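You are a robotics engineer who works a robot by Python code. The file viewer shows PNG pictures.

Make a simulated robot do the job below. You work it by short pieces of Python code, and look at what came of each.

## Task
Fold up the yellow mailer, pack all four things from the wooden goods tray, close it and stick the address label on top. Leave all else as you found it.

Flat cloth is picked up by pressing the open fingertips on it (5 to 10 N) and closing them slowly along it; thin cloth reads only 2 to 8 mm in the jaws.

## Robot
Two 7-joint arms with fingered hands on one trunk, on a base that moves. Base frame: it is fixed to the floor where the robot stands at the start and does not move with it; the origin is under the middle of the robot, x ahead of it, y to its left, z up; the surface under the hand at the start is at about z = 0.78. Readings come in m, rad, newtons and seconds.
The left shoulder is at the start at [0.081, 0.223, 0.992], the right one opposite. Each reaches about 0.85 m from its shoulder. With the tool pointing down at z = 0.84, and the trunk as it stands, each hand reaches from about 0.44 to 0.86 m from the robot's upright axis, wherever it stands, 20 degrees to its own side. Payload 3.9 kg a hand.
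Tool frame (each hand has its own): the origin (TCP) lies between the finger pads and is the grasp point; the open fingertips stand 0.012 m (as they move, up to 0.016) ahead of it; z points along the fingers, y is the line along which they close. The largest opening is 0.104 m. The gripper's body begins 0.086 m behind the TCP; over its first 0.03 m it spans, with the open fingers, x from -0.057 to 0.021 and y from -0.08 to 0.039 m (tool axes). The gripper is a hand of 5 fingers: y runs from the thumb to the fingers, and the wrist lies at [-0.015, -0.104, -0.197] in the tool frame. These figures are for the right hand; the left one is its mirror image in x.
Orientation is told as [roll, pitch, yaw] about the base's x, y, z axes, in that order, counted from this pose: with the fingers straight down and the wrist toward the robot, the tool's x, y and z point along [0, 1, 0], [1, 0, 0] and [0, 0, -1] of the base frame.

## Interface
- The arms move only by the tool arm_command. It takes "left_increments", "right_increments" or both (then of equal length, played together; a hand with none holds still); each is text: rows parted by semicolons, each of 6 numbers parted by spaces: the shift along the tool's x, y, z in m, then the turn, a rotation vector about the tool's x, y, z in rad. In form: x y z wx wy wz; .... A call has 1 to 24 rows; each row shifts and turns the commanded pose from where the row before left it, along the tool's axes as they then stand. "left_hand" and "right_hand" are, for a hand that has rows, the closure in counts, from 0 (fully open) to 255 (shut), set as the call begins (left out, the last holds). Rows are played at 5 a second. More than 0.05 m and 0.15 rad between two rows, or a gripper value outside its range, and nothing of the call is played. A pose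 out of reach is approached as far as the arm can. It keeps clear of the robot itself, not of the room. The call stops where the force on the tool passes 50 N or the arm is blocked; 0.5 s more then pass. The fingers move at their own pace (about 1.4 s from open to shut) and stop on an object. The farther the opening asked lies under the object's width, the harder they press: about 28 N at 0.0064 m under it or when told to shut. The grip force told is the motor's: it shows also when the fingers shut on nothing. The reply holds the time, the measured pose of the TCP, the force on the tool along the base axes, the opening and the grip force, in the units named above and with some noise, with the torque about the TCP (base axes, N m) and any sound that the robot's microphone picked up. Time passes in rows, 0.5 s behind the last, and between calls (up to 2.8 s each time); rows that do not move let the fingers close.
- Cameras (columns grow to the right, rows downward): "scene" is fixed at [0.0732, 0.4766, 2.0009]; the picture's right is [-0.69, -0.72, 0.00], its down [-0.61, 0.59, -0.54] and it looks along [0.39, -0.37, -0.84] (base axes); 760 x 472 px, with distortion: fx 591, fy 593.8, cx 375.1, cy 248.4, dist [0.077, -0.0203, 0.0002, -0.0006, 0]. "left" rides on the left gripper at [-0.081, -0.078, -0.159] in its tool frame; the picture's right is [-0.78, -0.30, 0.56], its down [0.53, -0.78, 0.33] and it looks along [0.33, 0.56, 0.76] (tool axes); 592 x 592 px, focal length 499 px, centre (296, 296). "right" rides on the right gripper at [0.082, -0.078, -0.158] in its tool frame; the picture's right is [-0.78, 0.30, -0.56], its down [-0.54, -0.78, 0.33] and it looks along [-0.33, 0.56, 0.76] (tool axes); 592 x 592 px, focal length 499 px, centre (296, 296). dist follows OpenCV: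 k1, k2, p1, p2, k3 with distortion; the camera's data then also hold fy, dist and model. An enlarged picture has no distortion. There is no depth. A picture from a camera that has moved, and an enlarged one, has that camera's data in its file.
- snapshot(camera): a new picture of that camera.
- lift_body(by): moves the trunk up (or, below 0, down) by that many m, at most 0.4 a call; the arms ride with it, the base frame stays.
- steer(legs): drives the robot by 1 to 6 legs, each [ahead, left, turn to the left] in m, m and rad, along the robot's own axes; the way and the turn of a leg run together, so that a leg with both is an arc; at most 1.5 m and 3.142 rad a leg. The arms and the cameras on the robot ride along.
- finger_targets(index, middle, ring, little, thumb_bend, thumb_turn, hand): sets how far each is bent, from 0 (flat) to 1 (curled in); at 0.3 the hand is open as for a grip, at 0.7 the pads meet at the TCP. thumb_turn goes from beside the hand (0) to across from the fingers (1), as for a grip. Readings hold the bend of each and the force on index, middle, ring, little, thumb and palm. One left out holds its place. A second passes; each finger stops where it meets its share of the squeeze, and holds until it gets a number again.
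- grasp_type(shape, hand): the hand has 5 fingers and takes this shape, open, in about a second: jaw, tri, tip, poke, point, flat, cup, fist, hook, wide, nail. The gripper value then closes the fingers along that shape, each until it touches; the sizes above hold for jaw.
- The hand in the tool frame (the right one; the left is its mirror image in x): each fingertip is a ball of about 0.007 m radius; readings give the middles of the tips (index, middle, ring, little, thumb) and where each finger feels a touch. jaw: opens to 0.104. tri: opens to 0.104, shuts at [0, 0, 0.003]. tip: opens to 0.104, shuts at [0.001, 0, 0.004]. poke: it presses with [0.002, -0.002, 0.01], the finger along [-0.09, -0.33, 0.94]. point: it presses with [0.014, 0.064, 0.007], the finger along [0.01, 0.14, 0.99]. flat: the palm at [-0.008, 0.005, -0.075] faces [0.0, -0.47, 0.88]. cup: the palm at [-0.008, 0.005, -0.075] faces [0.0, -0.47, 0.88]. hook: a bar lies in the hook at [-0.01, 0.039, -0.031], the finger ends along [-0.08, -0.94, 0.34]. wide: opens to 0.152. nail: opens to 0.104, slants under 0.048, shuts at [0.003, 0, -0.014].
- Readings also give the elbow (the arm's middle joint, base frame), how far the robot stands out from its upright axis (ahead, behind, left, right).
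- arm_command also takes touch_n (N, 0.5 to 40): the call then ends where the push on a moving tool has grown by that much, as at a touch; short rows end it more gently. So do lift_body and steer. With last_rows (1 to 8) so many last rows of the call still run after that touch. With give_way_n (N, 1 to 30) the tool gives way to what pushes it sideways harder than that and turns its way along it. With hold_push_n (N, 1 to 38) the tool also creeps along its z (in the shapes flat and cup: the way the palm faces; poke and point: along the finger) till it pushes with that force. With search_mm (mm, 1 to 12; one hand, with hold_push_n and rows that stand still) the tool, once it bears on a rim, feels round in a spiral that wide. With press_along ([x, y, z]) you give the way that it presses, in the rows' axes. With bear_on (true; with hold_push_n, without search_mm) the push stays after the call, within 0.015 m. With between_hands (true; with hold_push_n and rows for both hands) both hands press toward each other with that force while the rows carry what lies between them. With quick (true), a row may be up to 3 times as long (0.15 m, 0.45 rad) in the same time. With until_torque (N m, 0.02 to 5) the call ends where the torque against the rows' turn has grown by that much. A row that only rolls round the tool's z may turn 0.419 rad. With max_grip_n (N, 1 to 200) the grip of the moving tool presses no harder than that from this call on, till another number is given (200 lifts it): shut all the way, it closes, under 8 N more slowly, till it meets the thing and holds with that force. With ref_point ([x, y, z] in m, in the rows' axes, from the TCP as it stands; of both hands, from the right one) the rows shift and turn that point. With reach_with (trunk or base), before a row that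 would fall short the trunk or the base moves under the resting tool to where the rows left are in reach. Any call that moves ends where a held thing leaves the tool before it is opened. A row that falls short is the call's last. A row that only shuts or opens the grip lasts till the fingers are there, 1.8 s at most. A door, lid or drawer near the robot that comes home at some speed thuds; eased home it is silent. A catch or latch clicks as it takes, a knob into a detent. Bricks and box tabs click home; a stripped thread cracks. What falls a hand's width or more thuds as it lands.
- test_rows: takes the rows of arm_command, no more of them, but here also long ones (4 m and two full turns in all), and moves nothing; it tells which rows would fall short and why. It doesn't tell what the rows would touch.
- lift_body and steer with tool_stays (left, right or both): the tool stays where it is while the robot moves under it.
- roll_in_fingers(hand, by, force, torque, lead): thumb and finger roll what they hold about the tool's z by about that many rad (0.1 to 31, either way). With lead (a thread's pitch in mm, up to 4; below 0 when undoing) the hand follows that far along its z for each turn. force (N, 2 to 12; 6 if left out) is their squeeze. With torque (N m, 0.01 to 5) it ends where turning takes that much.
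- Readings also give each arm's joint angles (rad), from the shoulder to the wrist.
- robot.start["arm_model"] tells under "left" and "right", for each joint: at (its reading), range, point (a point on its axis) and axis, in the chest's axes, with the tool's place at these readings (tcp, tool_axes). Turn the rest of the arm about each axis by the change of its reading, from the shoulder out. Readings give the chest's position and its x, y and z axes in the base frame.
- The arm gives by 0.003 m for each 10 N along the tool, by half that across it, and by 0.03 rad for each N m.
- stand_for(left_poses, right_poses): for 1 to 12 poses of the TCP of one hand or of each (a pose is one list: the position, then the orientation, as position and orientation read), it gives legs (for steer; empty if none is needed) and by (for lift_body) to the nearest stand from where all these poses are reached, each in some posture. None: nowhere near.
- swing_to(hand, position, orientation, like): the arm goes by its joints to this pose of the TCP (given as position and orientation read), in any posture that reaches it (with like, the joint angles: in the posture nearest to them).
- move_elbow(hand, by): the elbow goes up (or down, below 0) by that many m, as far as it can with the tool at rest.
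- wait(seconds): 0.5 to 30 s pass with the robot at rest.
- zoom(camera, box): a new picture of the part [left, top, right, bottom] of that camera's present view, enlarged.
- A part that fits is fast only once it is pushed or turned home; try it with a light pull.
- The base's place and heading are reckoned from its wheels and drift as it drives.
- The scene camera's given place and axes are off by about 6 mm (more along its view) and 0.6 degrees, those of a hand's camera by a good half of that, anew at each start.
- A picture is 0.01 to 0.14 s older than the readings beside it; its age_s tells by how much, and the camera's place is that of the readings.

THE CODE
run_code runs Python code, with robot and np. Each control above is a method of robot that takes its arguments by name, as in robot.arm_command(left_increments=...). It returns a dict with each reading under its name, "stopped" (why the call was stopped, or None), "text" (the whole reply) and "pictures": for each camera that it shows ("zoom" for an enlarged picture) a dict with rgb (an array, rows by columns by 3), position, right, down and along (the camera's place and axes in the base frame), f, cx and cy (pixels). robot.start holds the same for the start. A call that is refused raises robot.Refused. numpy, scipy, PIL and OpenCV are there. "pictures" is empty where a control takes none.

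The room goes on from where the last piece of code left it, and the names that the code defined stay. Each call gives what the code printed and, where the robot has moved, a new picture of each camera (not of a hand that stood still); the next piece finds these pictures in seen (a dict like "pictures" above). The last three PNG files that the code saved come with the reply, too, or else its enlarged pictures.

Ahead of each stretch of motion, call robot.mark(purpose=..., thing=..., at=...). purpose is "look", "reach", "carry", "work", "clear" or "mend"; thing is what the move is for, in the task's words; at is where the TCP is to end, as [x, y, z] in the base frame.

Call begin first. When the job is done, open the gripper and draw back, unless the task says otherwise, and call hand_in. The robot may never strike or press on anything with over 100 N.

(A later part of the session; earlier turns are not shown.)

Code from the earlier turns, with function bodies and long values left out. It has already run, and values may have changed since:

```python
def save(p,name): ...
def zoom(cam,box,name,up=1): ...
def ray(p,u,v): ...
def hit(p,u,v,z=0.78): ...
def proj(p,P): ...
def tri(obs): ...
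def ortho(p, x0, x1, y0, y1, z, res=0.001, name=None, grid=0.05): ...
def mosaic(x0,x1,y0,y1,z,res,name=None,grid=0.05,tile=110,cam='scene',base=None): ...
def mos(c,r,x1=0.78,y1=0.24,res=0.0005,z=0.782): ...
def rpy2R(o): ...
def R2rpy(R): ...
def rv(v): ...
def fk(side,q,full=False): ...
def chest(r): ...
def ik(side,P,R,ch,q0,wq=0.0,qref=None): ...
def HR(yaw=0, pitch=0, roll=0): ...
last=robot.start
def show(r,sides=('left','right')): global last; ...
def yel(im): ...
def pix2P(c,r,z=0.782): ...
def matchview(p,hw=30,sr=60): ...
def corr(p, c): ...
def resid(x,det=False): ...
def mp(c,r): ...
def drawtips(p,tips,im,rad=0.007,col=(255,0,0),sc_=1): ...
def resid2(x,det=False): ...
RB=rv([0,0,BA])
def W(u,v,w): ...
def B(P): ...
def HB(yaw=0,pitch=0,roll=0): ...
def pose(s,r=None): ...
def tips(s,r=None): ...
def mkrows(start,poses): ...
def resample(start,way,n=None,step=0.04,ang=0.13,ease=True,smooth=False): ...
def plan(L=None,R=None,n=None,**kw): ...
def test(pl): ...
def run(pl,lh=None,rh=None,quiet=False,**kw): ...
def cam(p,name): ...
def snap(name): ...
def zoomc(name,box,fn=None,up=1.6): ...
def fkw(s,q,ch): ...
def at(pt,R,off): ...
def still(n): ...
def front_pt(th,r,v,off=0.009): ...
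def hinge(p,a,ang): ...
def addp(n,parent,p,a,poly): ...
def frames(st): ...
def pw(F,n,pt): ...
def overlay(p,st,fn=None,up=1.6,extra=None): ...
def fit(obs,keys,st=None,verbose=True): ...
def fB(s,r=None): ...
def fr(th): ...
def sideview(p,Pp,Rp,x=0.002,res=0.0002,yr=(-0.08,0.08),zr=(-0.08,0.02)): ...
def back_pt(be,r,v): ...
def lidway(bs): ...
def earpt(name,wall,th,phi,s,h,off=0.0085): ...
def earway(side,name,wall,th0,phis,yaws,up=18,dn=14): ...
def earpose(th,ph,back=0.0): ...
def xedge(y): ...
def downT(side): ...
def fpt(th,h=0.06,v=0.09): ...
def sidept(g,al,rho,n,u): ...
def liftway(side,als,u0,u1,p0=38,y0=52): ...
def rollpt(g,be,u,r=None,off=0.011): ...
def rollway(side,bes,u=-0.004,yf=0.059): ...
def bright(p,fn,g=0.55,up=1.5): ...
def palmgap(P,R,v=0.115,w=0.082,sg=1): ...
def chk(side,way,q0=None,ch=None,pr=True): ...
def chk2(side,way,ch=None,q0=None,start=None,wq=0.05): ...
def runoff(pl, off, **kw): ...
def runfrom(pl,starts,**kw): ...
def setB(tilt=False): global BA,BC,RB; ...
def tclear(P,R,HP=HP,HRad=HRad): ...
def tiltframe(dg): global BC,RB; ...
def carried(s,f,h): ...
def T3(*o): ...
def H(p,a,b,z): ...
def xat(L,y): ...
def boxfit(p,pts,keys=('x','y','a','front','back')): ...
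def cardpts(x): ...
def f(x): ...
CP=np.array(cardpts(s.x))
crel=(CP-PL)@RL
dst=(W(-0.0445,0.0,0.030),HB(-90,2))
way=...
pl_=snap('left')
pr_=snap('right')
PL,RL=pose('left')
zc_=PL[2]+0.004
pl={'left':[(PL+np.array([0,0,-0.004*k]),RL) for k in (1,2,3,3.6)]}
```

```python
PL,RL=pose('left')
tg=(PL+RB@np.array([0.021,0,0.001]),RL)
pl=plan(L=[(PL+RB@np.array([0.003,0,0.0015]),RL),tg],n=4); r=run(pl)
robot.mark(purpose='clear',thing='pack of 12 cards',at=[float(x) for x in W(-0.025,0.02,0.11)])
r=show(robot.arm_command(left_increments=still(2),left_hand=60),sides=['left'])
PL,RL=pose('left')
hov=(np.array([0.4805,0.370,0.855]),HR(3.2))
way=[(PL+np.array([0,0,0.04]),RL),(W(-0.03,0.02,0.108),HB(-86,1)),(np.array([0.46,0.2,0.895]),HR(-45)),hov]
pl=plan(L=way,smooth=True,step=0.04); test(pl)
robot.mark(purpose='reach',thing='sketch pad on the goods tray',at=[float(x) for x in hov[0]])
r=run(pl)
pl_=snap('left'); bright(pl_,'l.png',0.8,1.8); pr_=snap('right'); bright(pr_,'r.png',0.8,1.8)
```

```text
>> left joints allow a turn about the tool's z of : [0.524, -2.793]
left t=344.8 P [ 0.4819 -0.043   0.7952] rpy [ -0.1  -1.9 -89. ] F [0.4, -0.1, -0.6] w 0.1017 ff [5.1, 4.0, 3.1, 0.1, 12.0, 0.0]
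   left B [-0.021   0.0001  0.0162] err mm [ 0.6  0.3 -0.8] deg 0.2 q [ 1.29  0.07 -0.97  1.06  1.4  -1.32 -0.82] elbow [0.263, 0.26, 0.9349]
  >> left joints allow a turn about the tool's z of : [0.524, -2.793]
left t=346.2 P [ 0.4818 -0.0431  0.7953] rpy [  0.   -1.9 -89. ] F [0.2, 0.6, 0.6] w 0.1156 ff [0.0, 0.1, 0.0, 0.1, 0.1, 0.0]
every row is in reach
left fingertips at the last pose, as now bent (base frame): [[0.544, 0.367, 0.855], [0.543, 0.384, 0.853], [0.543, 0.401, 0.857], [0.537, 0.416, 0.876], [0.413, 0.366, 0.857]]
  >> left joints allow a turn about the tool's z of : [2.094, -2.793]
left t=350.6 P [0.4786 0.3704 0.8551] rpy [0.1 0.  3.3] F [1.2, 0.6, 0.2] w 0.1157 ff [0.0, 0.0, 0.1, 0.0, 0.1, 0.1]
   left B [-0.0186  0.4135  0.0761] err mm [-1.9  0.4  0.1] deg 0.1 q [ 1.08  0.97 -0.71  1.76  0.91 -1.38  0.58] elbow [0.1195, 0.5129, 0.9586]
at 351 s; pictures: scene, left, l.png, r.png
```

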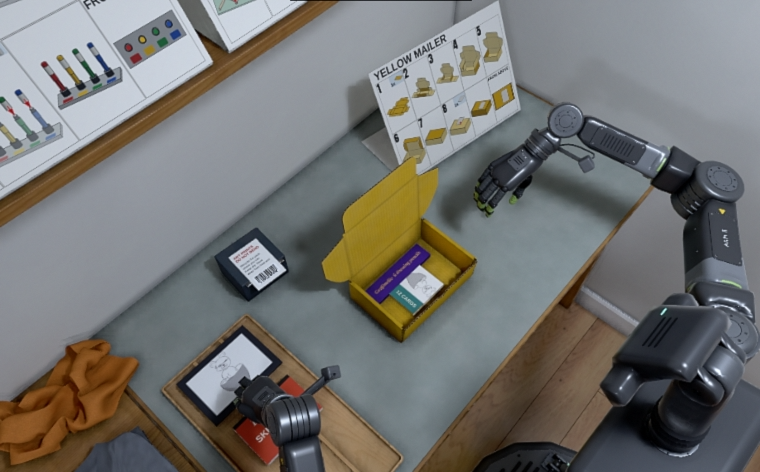

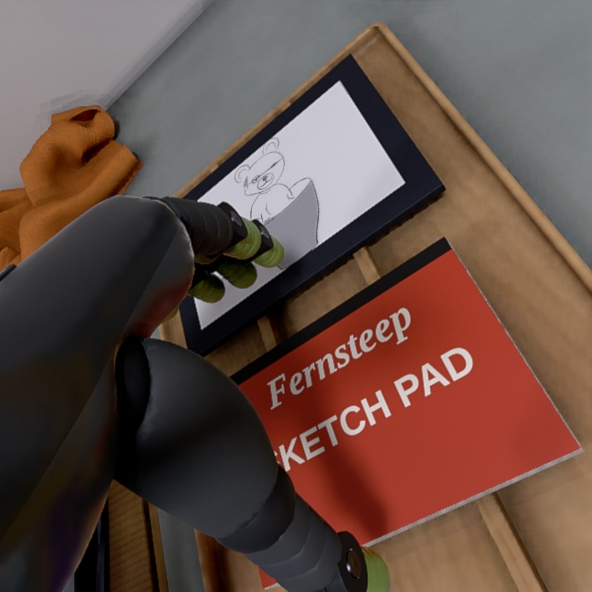

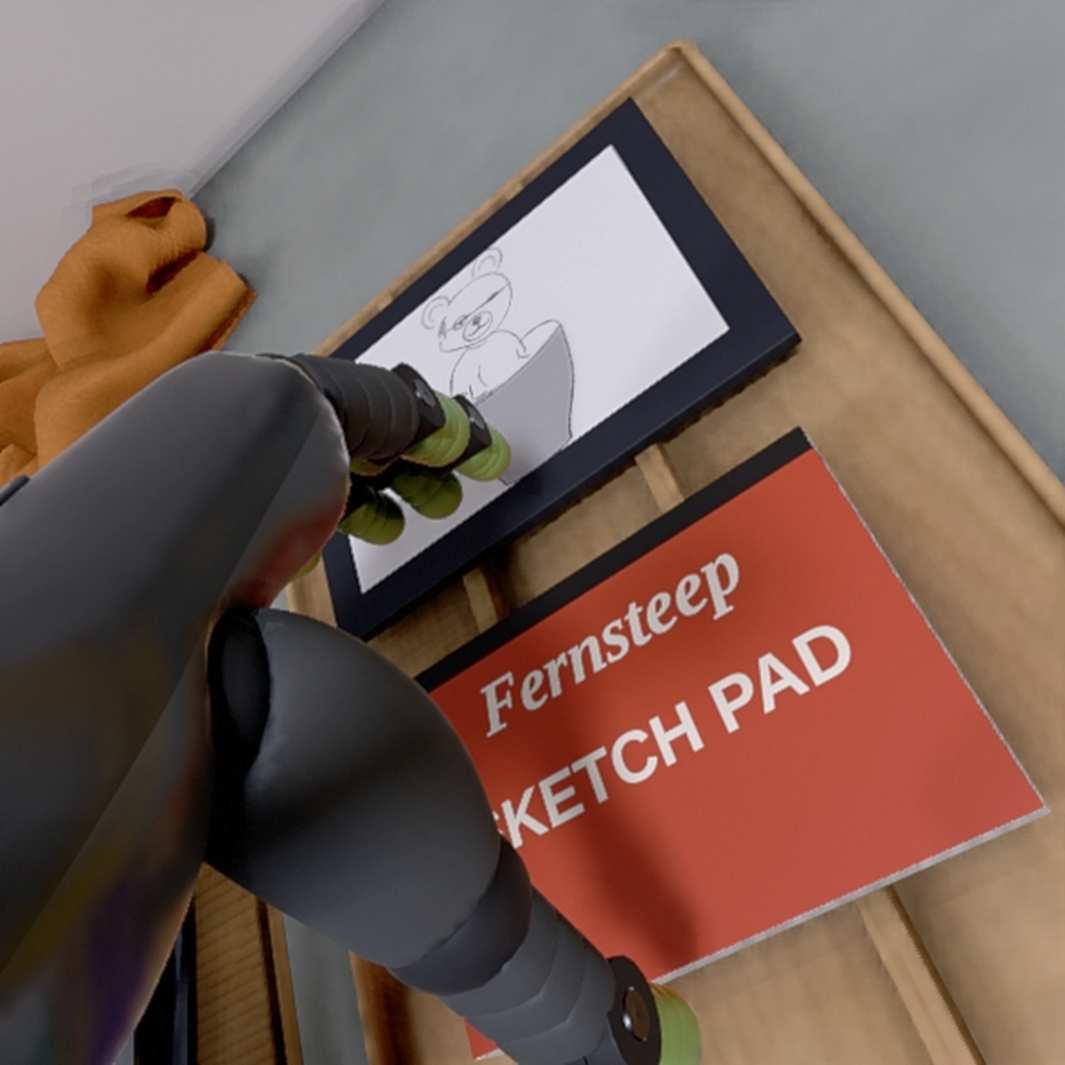

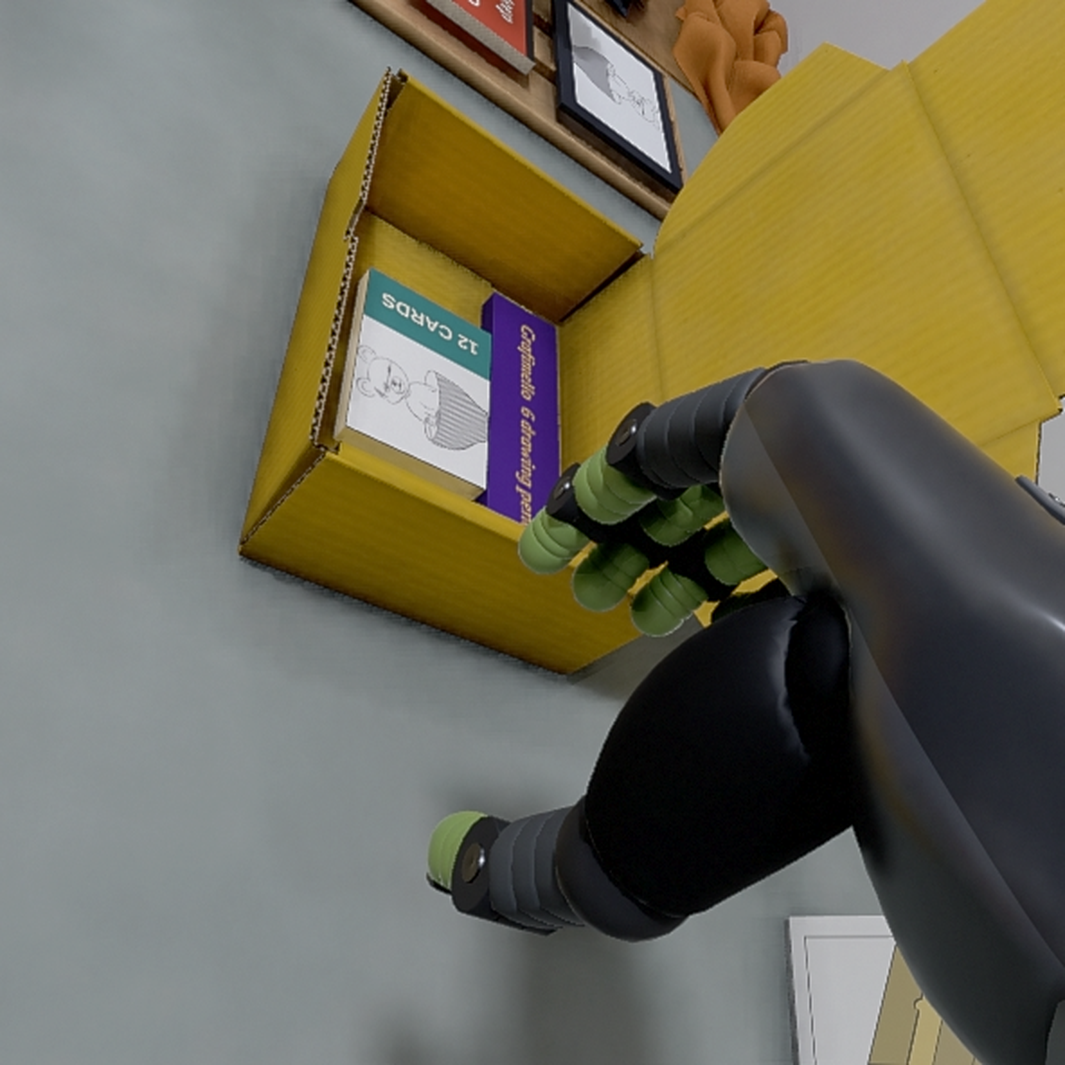

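```python
PD=np.array([H(pl_,a,b,0.805) for a,b in ((799,427),(1046,805),(474,1058),(415,678))]); print(PD.round(4),np.linalg.norm(PD[0]-PD[1]),np.linalg.norm(PD[1]-PD[2]))
FRc=np.array([H(pl_,a,b,0.800) for a,b in ((630,97),(797,334),(338,640))]); print(FRc.round(4))
ax_=(PD[2]-PD[1])/np.linalg.norm(PD[2]-PD[1]); yw=-np.degrees(np.arctan2(ax_[0],ax_[1])); c=(PD[0]+PD[2])/2; print(c,yw)
g=(np.array([c[0],c[1],0.8022])-ax_*0.004,HR(yw))
robot.mark(purpose='reach',thing='sketch pad',at=[float(x) for x in g[0]])
pl=plan(L=[(g[0]+np.array([0,0,0.02]),g[1]),g],n=6); r=run(pl); print(tips('left').round(4),last['left_touch'])
if np.abs(last['left_contact_force']).max()<4:
    r=show(robot.arm_command(left_increments=still(1),left_hand=255,max_grip_n=14),sides=['left']); print(tips('left').round(4),last['left_touch'])
```

```text
[[0.5363 0.3017 0.805 ]
 [0.4323 0.2954 0.805 ]
 [0.4244 0.4433 0.805 ]
 [0.5286 0.4378 0.805 ]] 0.10425216732025394 0.1480817025252781
[[0.6956 0.2983 0.8   ]
 [0.566  0.2907 0.8   ]
 [0.5603 0.4704 0.8   ]]
[0.4804 0.3725 0.805 ] 3.037605048587657
  >> left joints allow a turn about the tool's z of : [2.269, -2.793]
left t=352.2 P [0.4802 0.3673 0.8001] rpy [0.1 0.1 3.3] F [0.7, -0.5, 0.3] w 0.1157 ff [0.0, 0.0, 0.0, 0.0, 0.1, 0.0]
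   left B [-0.017   0.4104  0.0211] err mm [-0.4 -1.2 -2.1] deg 0.3 q [ 0.97  0.96 -0.74  1.74  0.84 -1.26  0.6 ] elbow [0.1082, 0.5098, 0.9365]
Traceback (most recent call last):
  File "code203", line 6, in <module>
    pl=plan(L=[(g[0]+np.array([0,0,0.02]),g[1]),g],n=6); r=run(pl); print(tips('left').round(4),last['left_touch'])
                                                                                                ~~~~^^^^^^^^^^^^^^
KeyError: 'left_touch'
at 352 s; pictures: scene, left
```

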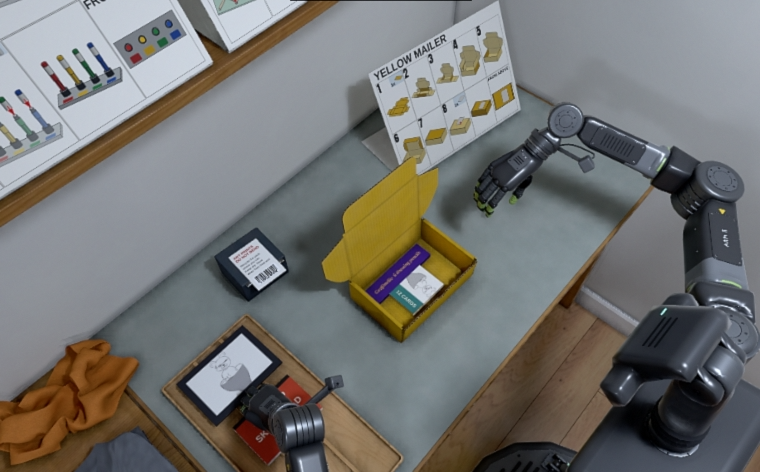

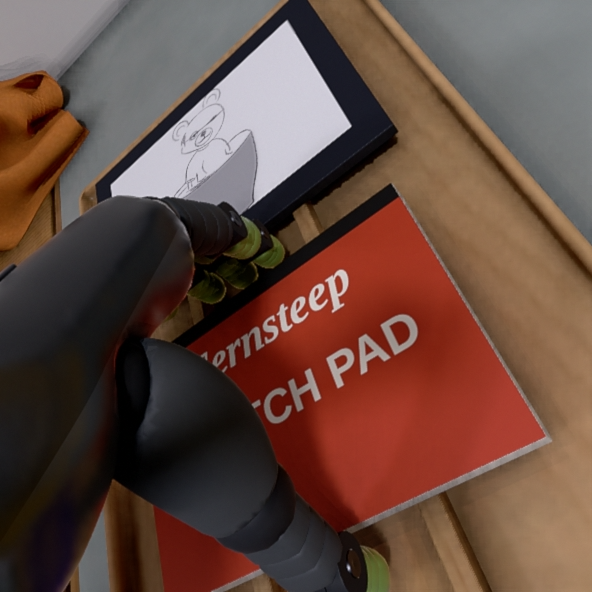

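```python
def tch(s): return last.get(s+'_touch')
pl=plan(L=[g],n=1); pl['left']*=4
r=run(pl,lh=255,max_grip_n=14); print(tips('left').round(4),tch('left'),last['left_gripper_force'])
pl_=snap('left'); bright(pl_,'l.png',0.8,1.8)
```

```text
>> left joints allow a turn about the tool's z of : [2.269, -2.793]
left t=353.5 P [0.4799 0.3689 0.8044] rpy [0.1 0.3 2.7] F [-0.6, 0.0, 1.1] w 0.1032 ff [7.2, 3.2, 2.4, 0.0, 14.5, 0.0]
   left B [-0.0173  0.412   0.0254] err mm [-0.7  0.4  2.2] deg 0.5 q [ 0.98  0.96 -0.73  1.73  0.85 -1.26  0.58] elbow [0.1125, 0.5099, 0.9387]
[[0.5386 0.3657 0.8014]
 [0.5371 0.3828 0.8004]
 [0.5354 0.3989 0.8049]
 [0.5313 0.4137 0.8209]
 [0.4214 0.3661 0.8027]] [[-0.0062, 0.0515, -0.0017], [0.0107, 0.0527, 0.0041], [0.0271, 0.0523, 0.0005], None, [0.0, -0.0529, -0.0017]] 14.1
at 354 s; pictures: scene, left, l.png
```

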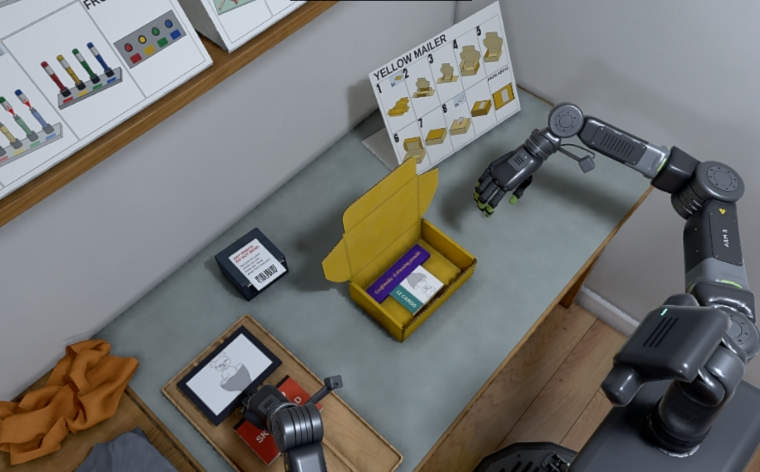

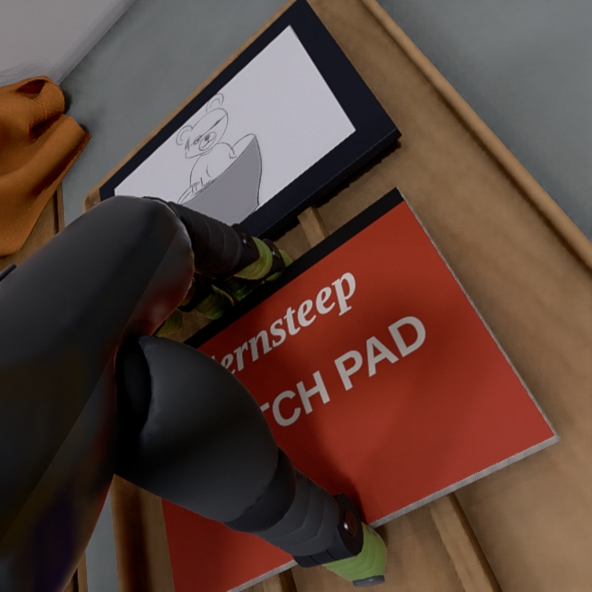

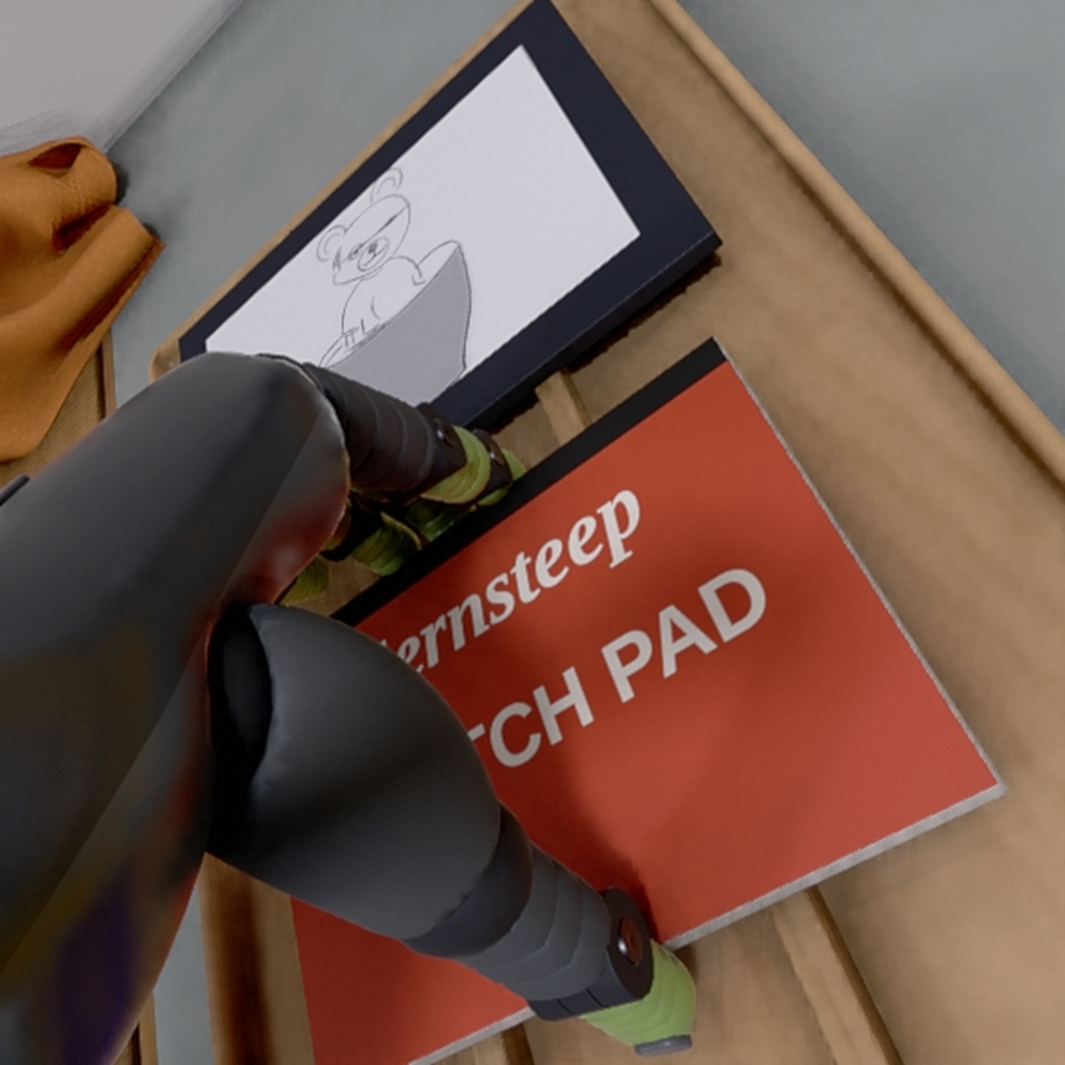

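```python
PL,RL=pose('left')
dst=(W(-0.001,-0.003,0.027),HB(-0.3))
way=[(PL+np.array([0,0,0.045]),RL),(np.array([0.482,0.30,0.89]),HR(2.5)),(W(-0.008,0.09,0.112),HB(0)),(W(-0.001,0.0,0.10),HB(-0.3)),(dst[0]+np.array([0,0,0.011]),dst[1])]
robot.mark(purpose='carry',thing='sketch pad: into the yellow mailer',at=[float(x) for x in dst[0]])
pl=plan(L=way,smooth=True,step=0.034); test(pl); r=run(pl); print(tch('left'))
if not r.get('stopped') and np.abs(last['left_contact_force'][:2]).max()<3:
    pl=plan(L=[(dst[0]-np.array([0,0,0.002]),dst[1])],n=3); r=run(pl,touch_n=3); print(tch('left'))
pl_=snap('left'); bright(pl_,'l.png',0.7,1.8); pr_=snap('right'); bright(pr_,'r.png',0.8,1.8)
```

```text
every row is in reach
left fingertips at the last pose, as now bent (base frame): [[0.562, -0.051, 0.816], [0.56, -0.034, 0.815], [0.56, -0.018, 0.819], [0.556, -0.002, 0.835], [0.444, -0.046, 0.816]]
  >> left joints allow a turn about the tool's z of : [1.92, -1.047]
left t=358.1 P [ 0.5047 -0.0439  0.8191] rpy [-0.3 -0.1  0.6] F [0.2, 0.1, -1.0] w 0.104 ff [7.4, 3.7, 2.7, 0.0, 13.4, 0.1]
   left B [ 0.0018 -0.0011  0.0401] err mm [2.8 1.9 2.1] deg 0.4 q [ 1.34  0.01 -1.18  1.37  0.51 -1.56  1.12] elbow [0.2686, 0.2398, 0.9467]
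[[-0.0055, 0.0521, -0.0018], [0.0105, 0.0525, 0.0046], [0.0266, 0.0517, 0.0], None, [-0.0002, -0.0535, -0.001]]
STOPPED: stopped in row 3 (left hand): the force on the tool changed by as much as was asked; the commanded pose now lies on the row's line, as far along as the tool got
  >> left joints allow a turn about the tool's z of : [1.92, -1.047]
  >> stopped in row 3 (left hand) : the force on the tool changed by as much as was asked; the commanded pose now lies on the row's line, as far along as the tool got
left t=359.5 P [ 0.5027 -0.046   0.808 ] rpy [-0.3 -0.1  0.6] F [0.5, -0.2, -0.6] w 0.1039 ff [7.4, 3.6, 2.6, 0.0, 13.3, 0.0]
   left B [-0.0002 -0.0032  0.029 ] err mm [ 0.8 -0.2  4. ] deg 0.4 q [ 1.32  0.   -1.2   1.36  0.49 -1.55  1.13] elbow [0.2645, 0.2381, 0.9414]
[[-0.0062, 0.0525, -0.0014], [0.0107, 0.0517, 0.0057], [0.0273, 0.0516, 0.0], None, [-0.0001, -0.0529, -0.0008]]
at 359 s; pictures: scene, left, l.png, r.png
```

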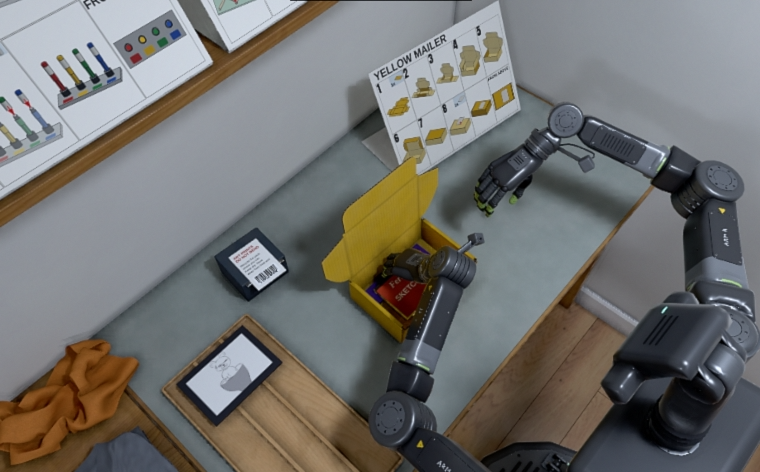

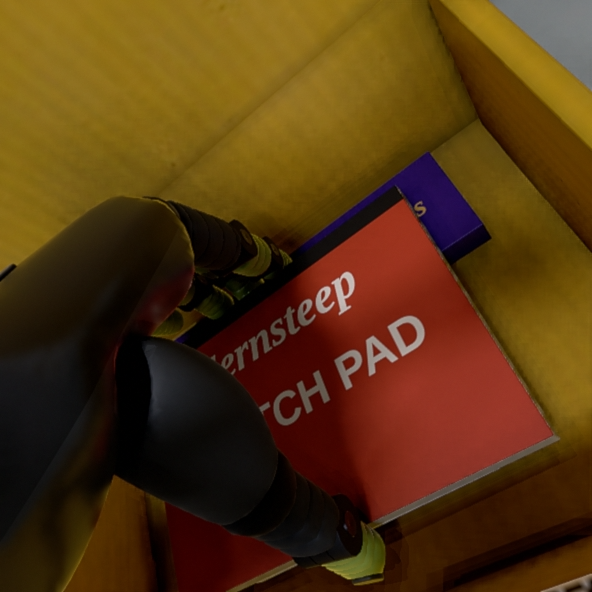

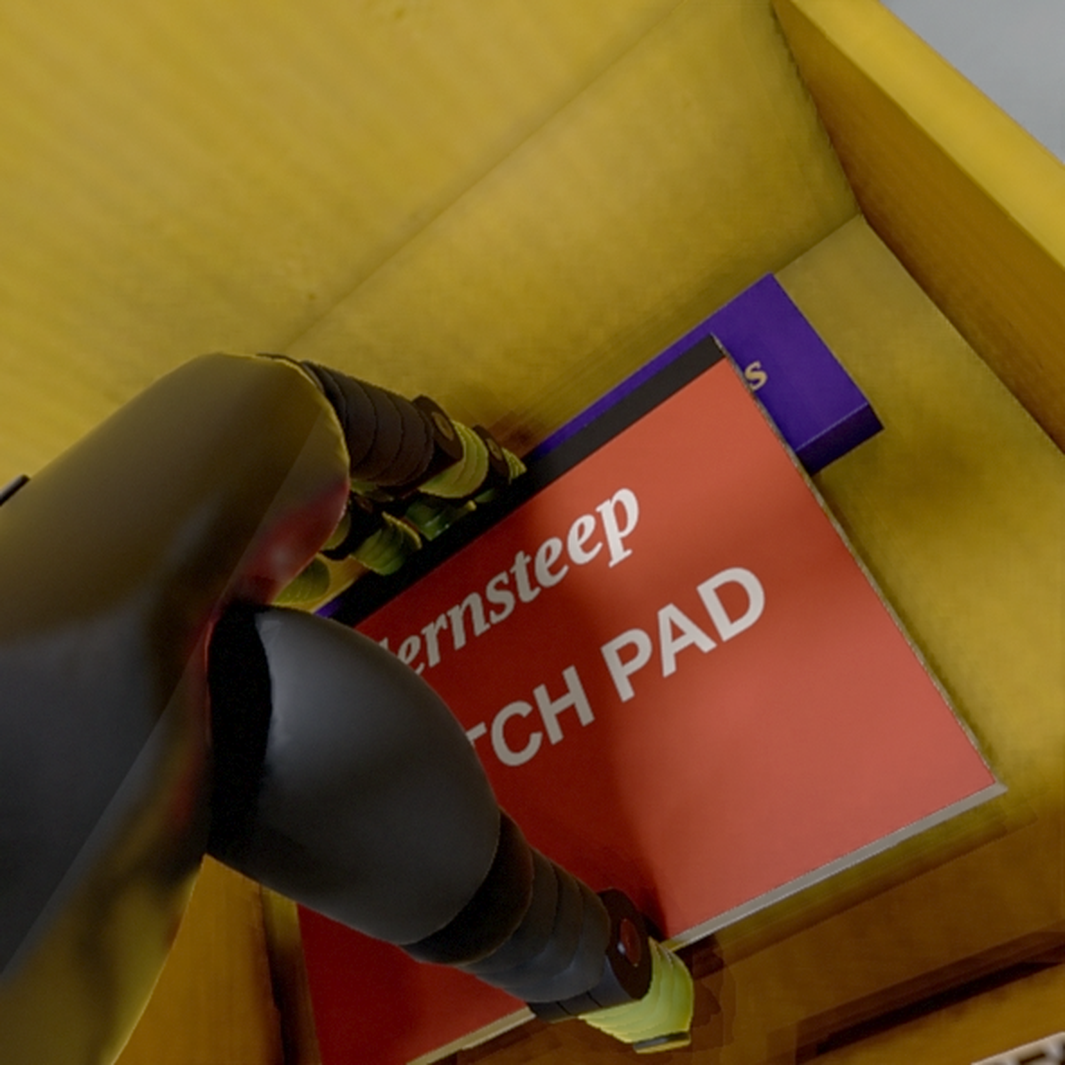

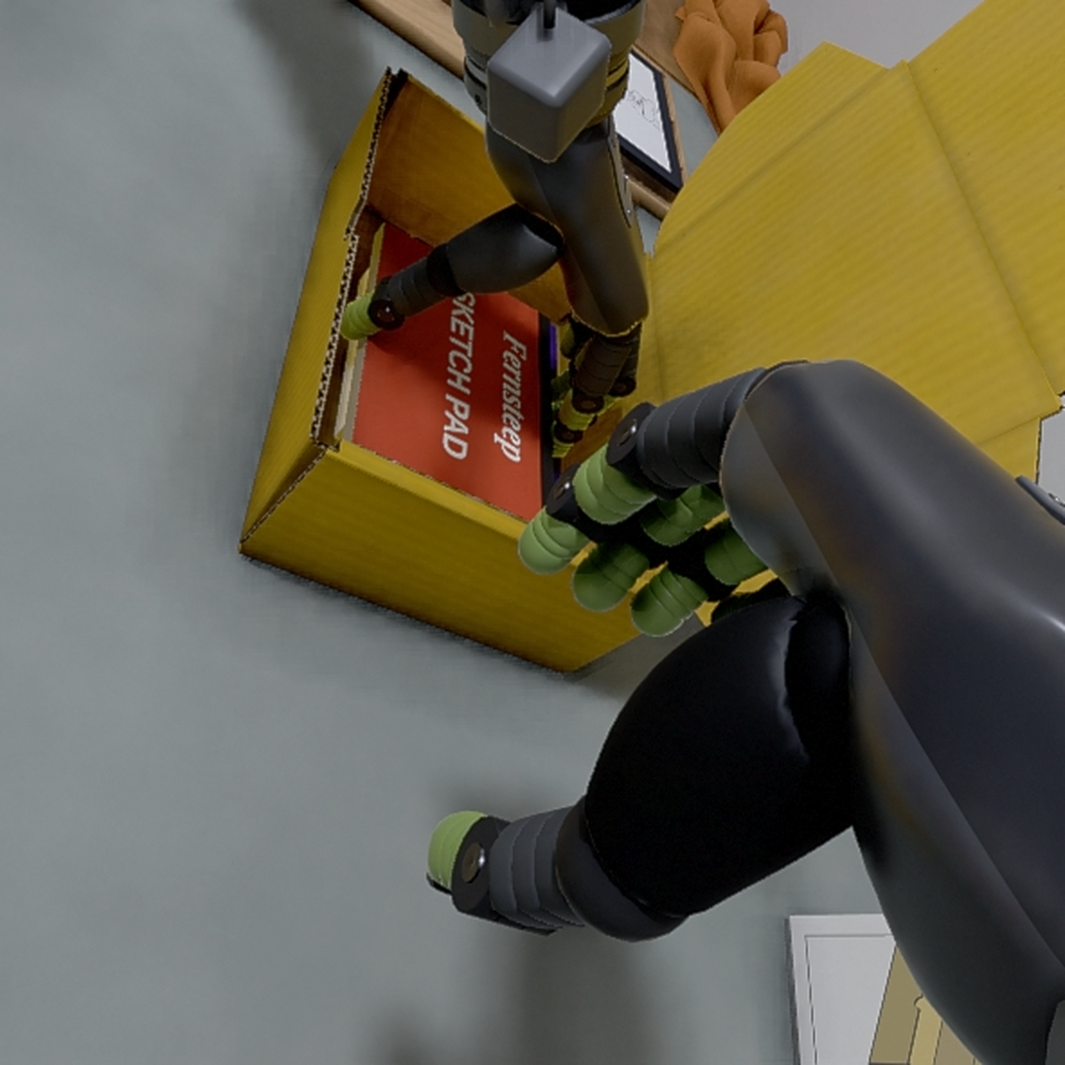

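```python
import inspect
print(last['text'])
ps=snap('scene'); bright(ps,'s.png',0.8,1.8)
pr=snap('right'); bright(pr,'r.png',0.7,1.8)
pl_=snap('left'); bright(pl_,'l.png',0.7,1.8)
```

```text
clock: 359.5
left_position: [0.5027, -0.046, 0.808]
left_orientation: [-0.006, -0.002, 0.011]
left_contact_force: [0.5, -0.2, -0.6]
left_wrist_torque: [0.02, 0.03, -0.03]
left_gripper_width: 0.1039
left_gripper_force: 13.9
left_shape: wide
left_bend: [0.31, 0.31, 0.32, 0.37, 0.3, 0.97]
left_finger forces: [7.4, 3.6, 2.6, 0.0, 13.3, 0.0]
left_fingertips: [[-0.0066, 0.0581, 0.0033], [0.0112, 0.0578, 0.0037], [0.0274, 0.0568, -0.0007], [0.0432, 0.052, -0.0173], [-0.0001, -0.0586, 0.002]]
left_touch: [[-0.0062, 0.0525, -0.0014], [0.0107, 0.0517, 0.0057], [0.0273, 0.0516, 0.0], -, [-0.0001, -0.0529, -0.0008]]
left_joint angles: [1.321, 0.003, -1.196, 1.361, 0.49, -1.546, 1.126]
left_elbow: [0.2645, 0.2381, 0.9414]
right_position: [0.455, -0.267, 0.9292]
right_orientation: [-0.012, -0.177, 1.349]
right_contact_force: [-0.7, -0.4, 0.1]
right_wrist_torque: [-0.01, 0.0, 0.0]
right_gripper_width: 0.0594
right_gripper_force: 0.1
right_shape: jaw
right_bend: [0.47, 0.48, 0.48, 0.47, 0.47, 1.0]
right_finger forces: [0.0, 0.0, 0.1, 0.0, 0.1, 0.1]
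right_fingertips: [[0.0056, 0.0356, 0.0038], [-0.0111, 0.0353, 0.0044], [-0.0271, 0.0369, 0.0003], [-0.0415, 0.0384, -0.0121], [-0.0002, -0.0378, 0.0032]]
right_joint angles: [1.637, 1.122, -1.304, 1.436, 2.199, -1.299, -1.047]
right_elbow: [0.1463, -0.4813, 1.0543]
left joints allow a turn about the tool's z of: [1.92, -1.047]
trunk travel left (down, up): [-0.185, 0.206]
robot x, y, heading: [-0.0862, 0.0177, 0.032]
stands out: [0.659, 0.42, 0.282, 0.578]
chest position: [-0.0673, 0.018, 1.0668]
chest axes: [[0.9875, 0.0352, -0.1538], [-0.0352, 0.9994, 0.0022], [0.1538, 0.0033, 0.9881]]
stopped in row 3 (left hand): the force on the tool changed by as much as was asked; the commanded pose now lies on the row's line, as far along as the tool got
at 359 s; pictures: s.png, r.png, l.png
```

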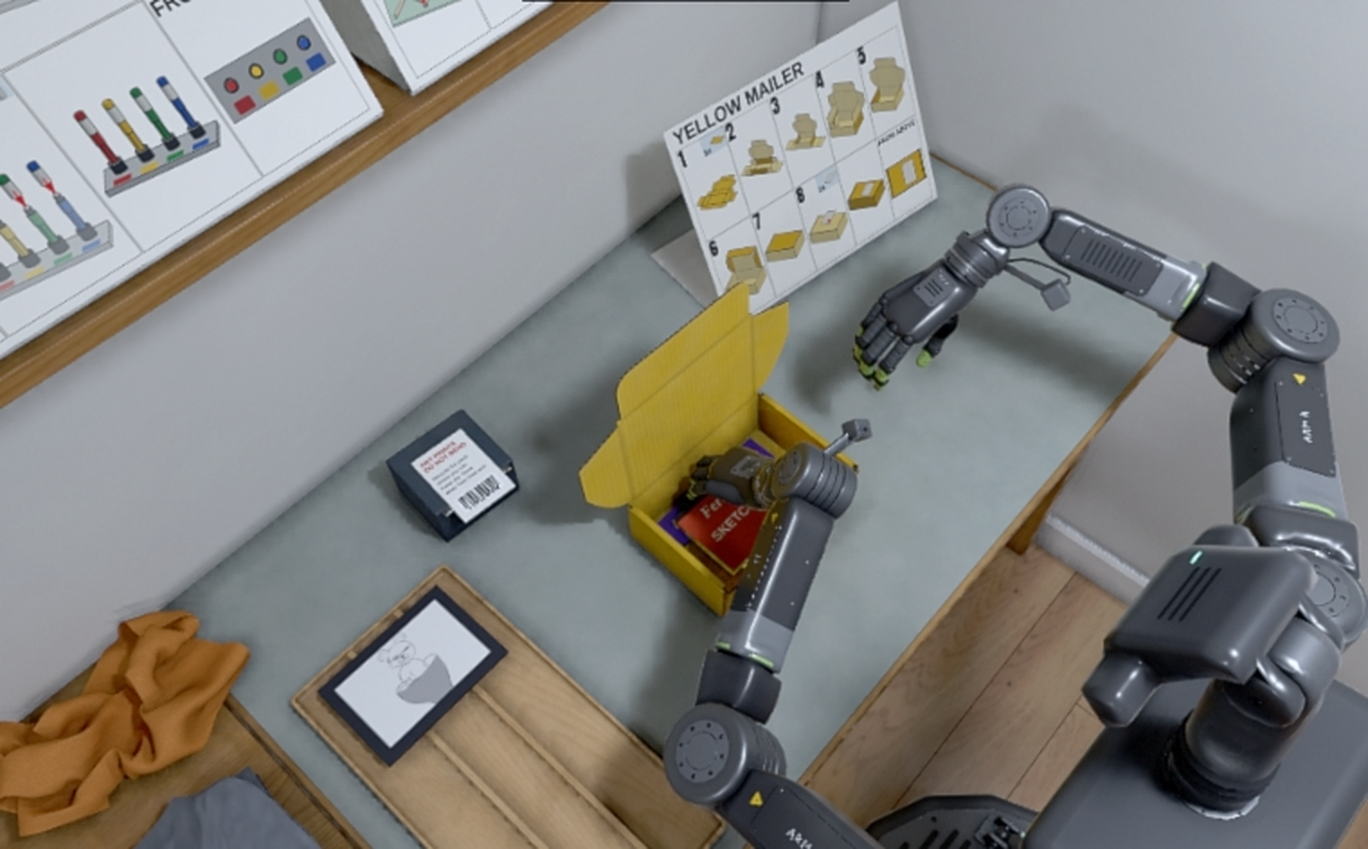

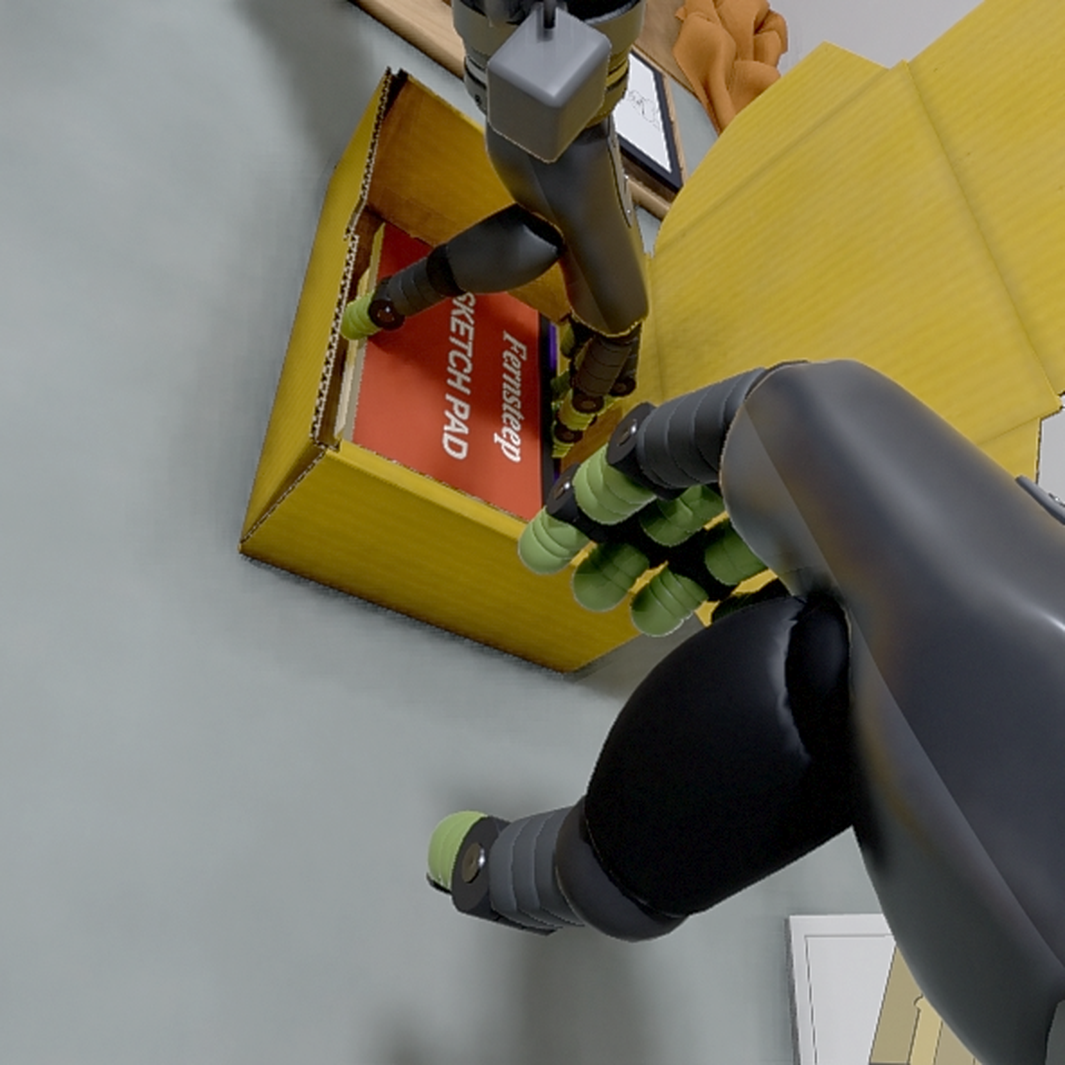

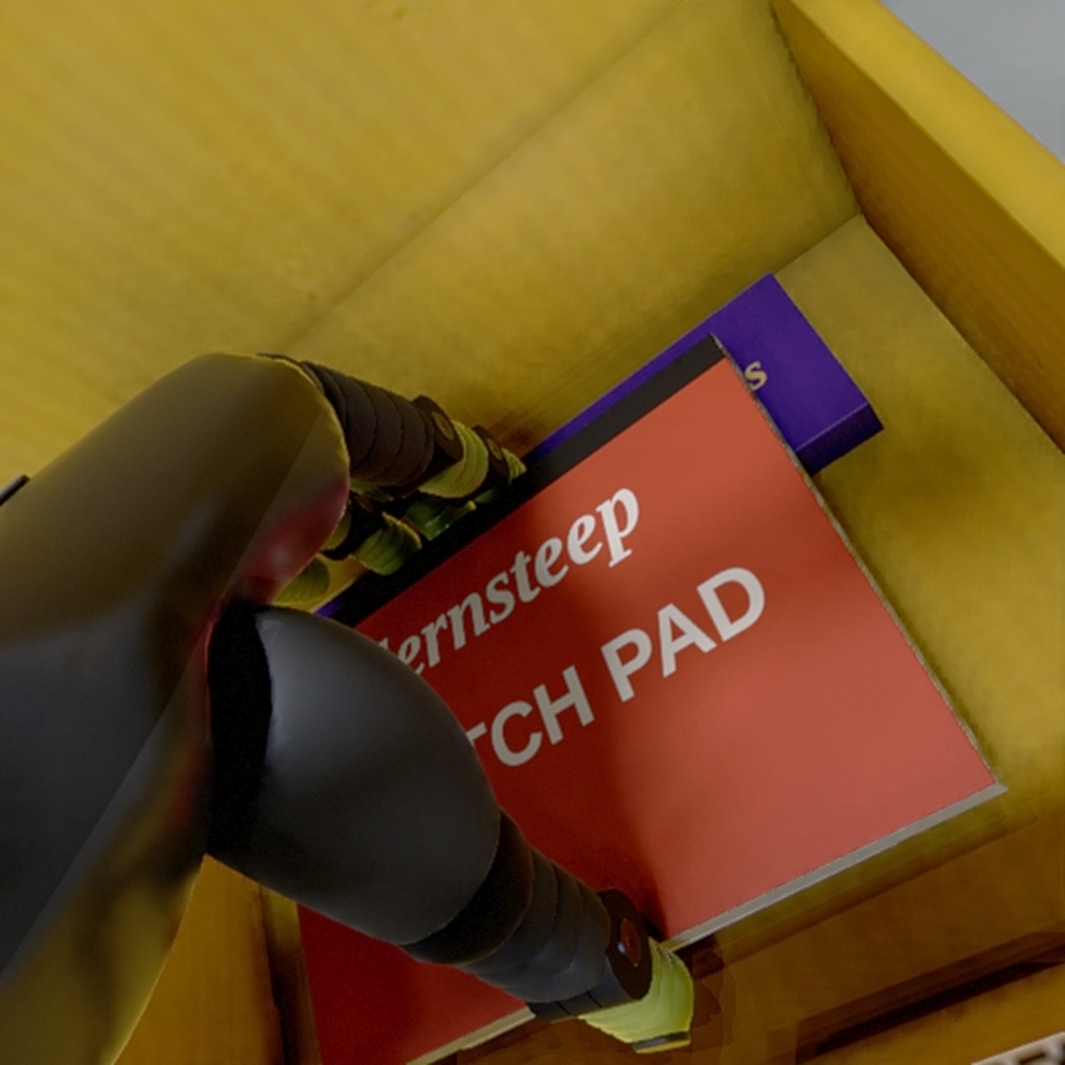

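```python
p=zoomc('scene',[365,0,530,180],'z1.png',2.0)
p=zoomc('scene',[440,60,530,140],'z2.png',2.0)
p=zoomc('scene',[380,85,480,175],'z3.png',2.0)
```

```text
at 359 s; pictures: z1.png, z2.png, z3.png
```

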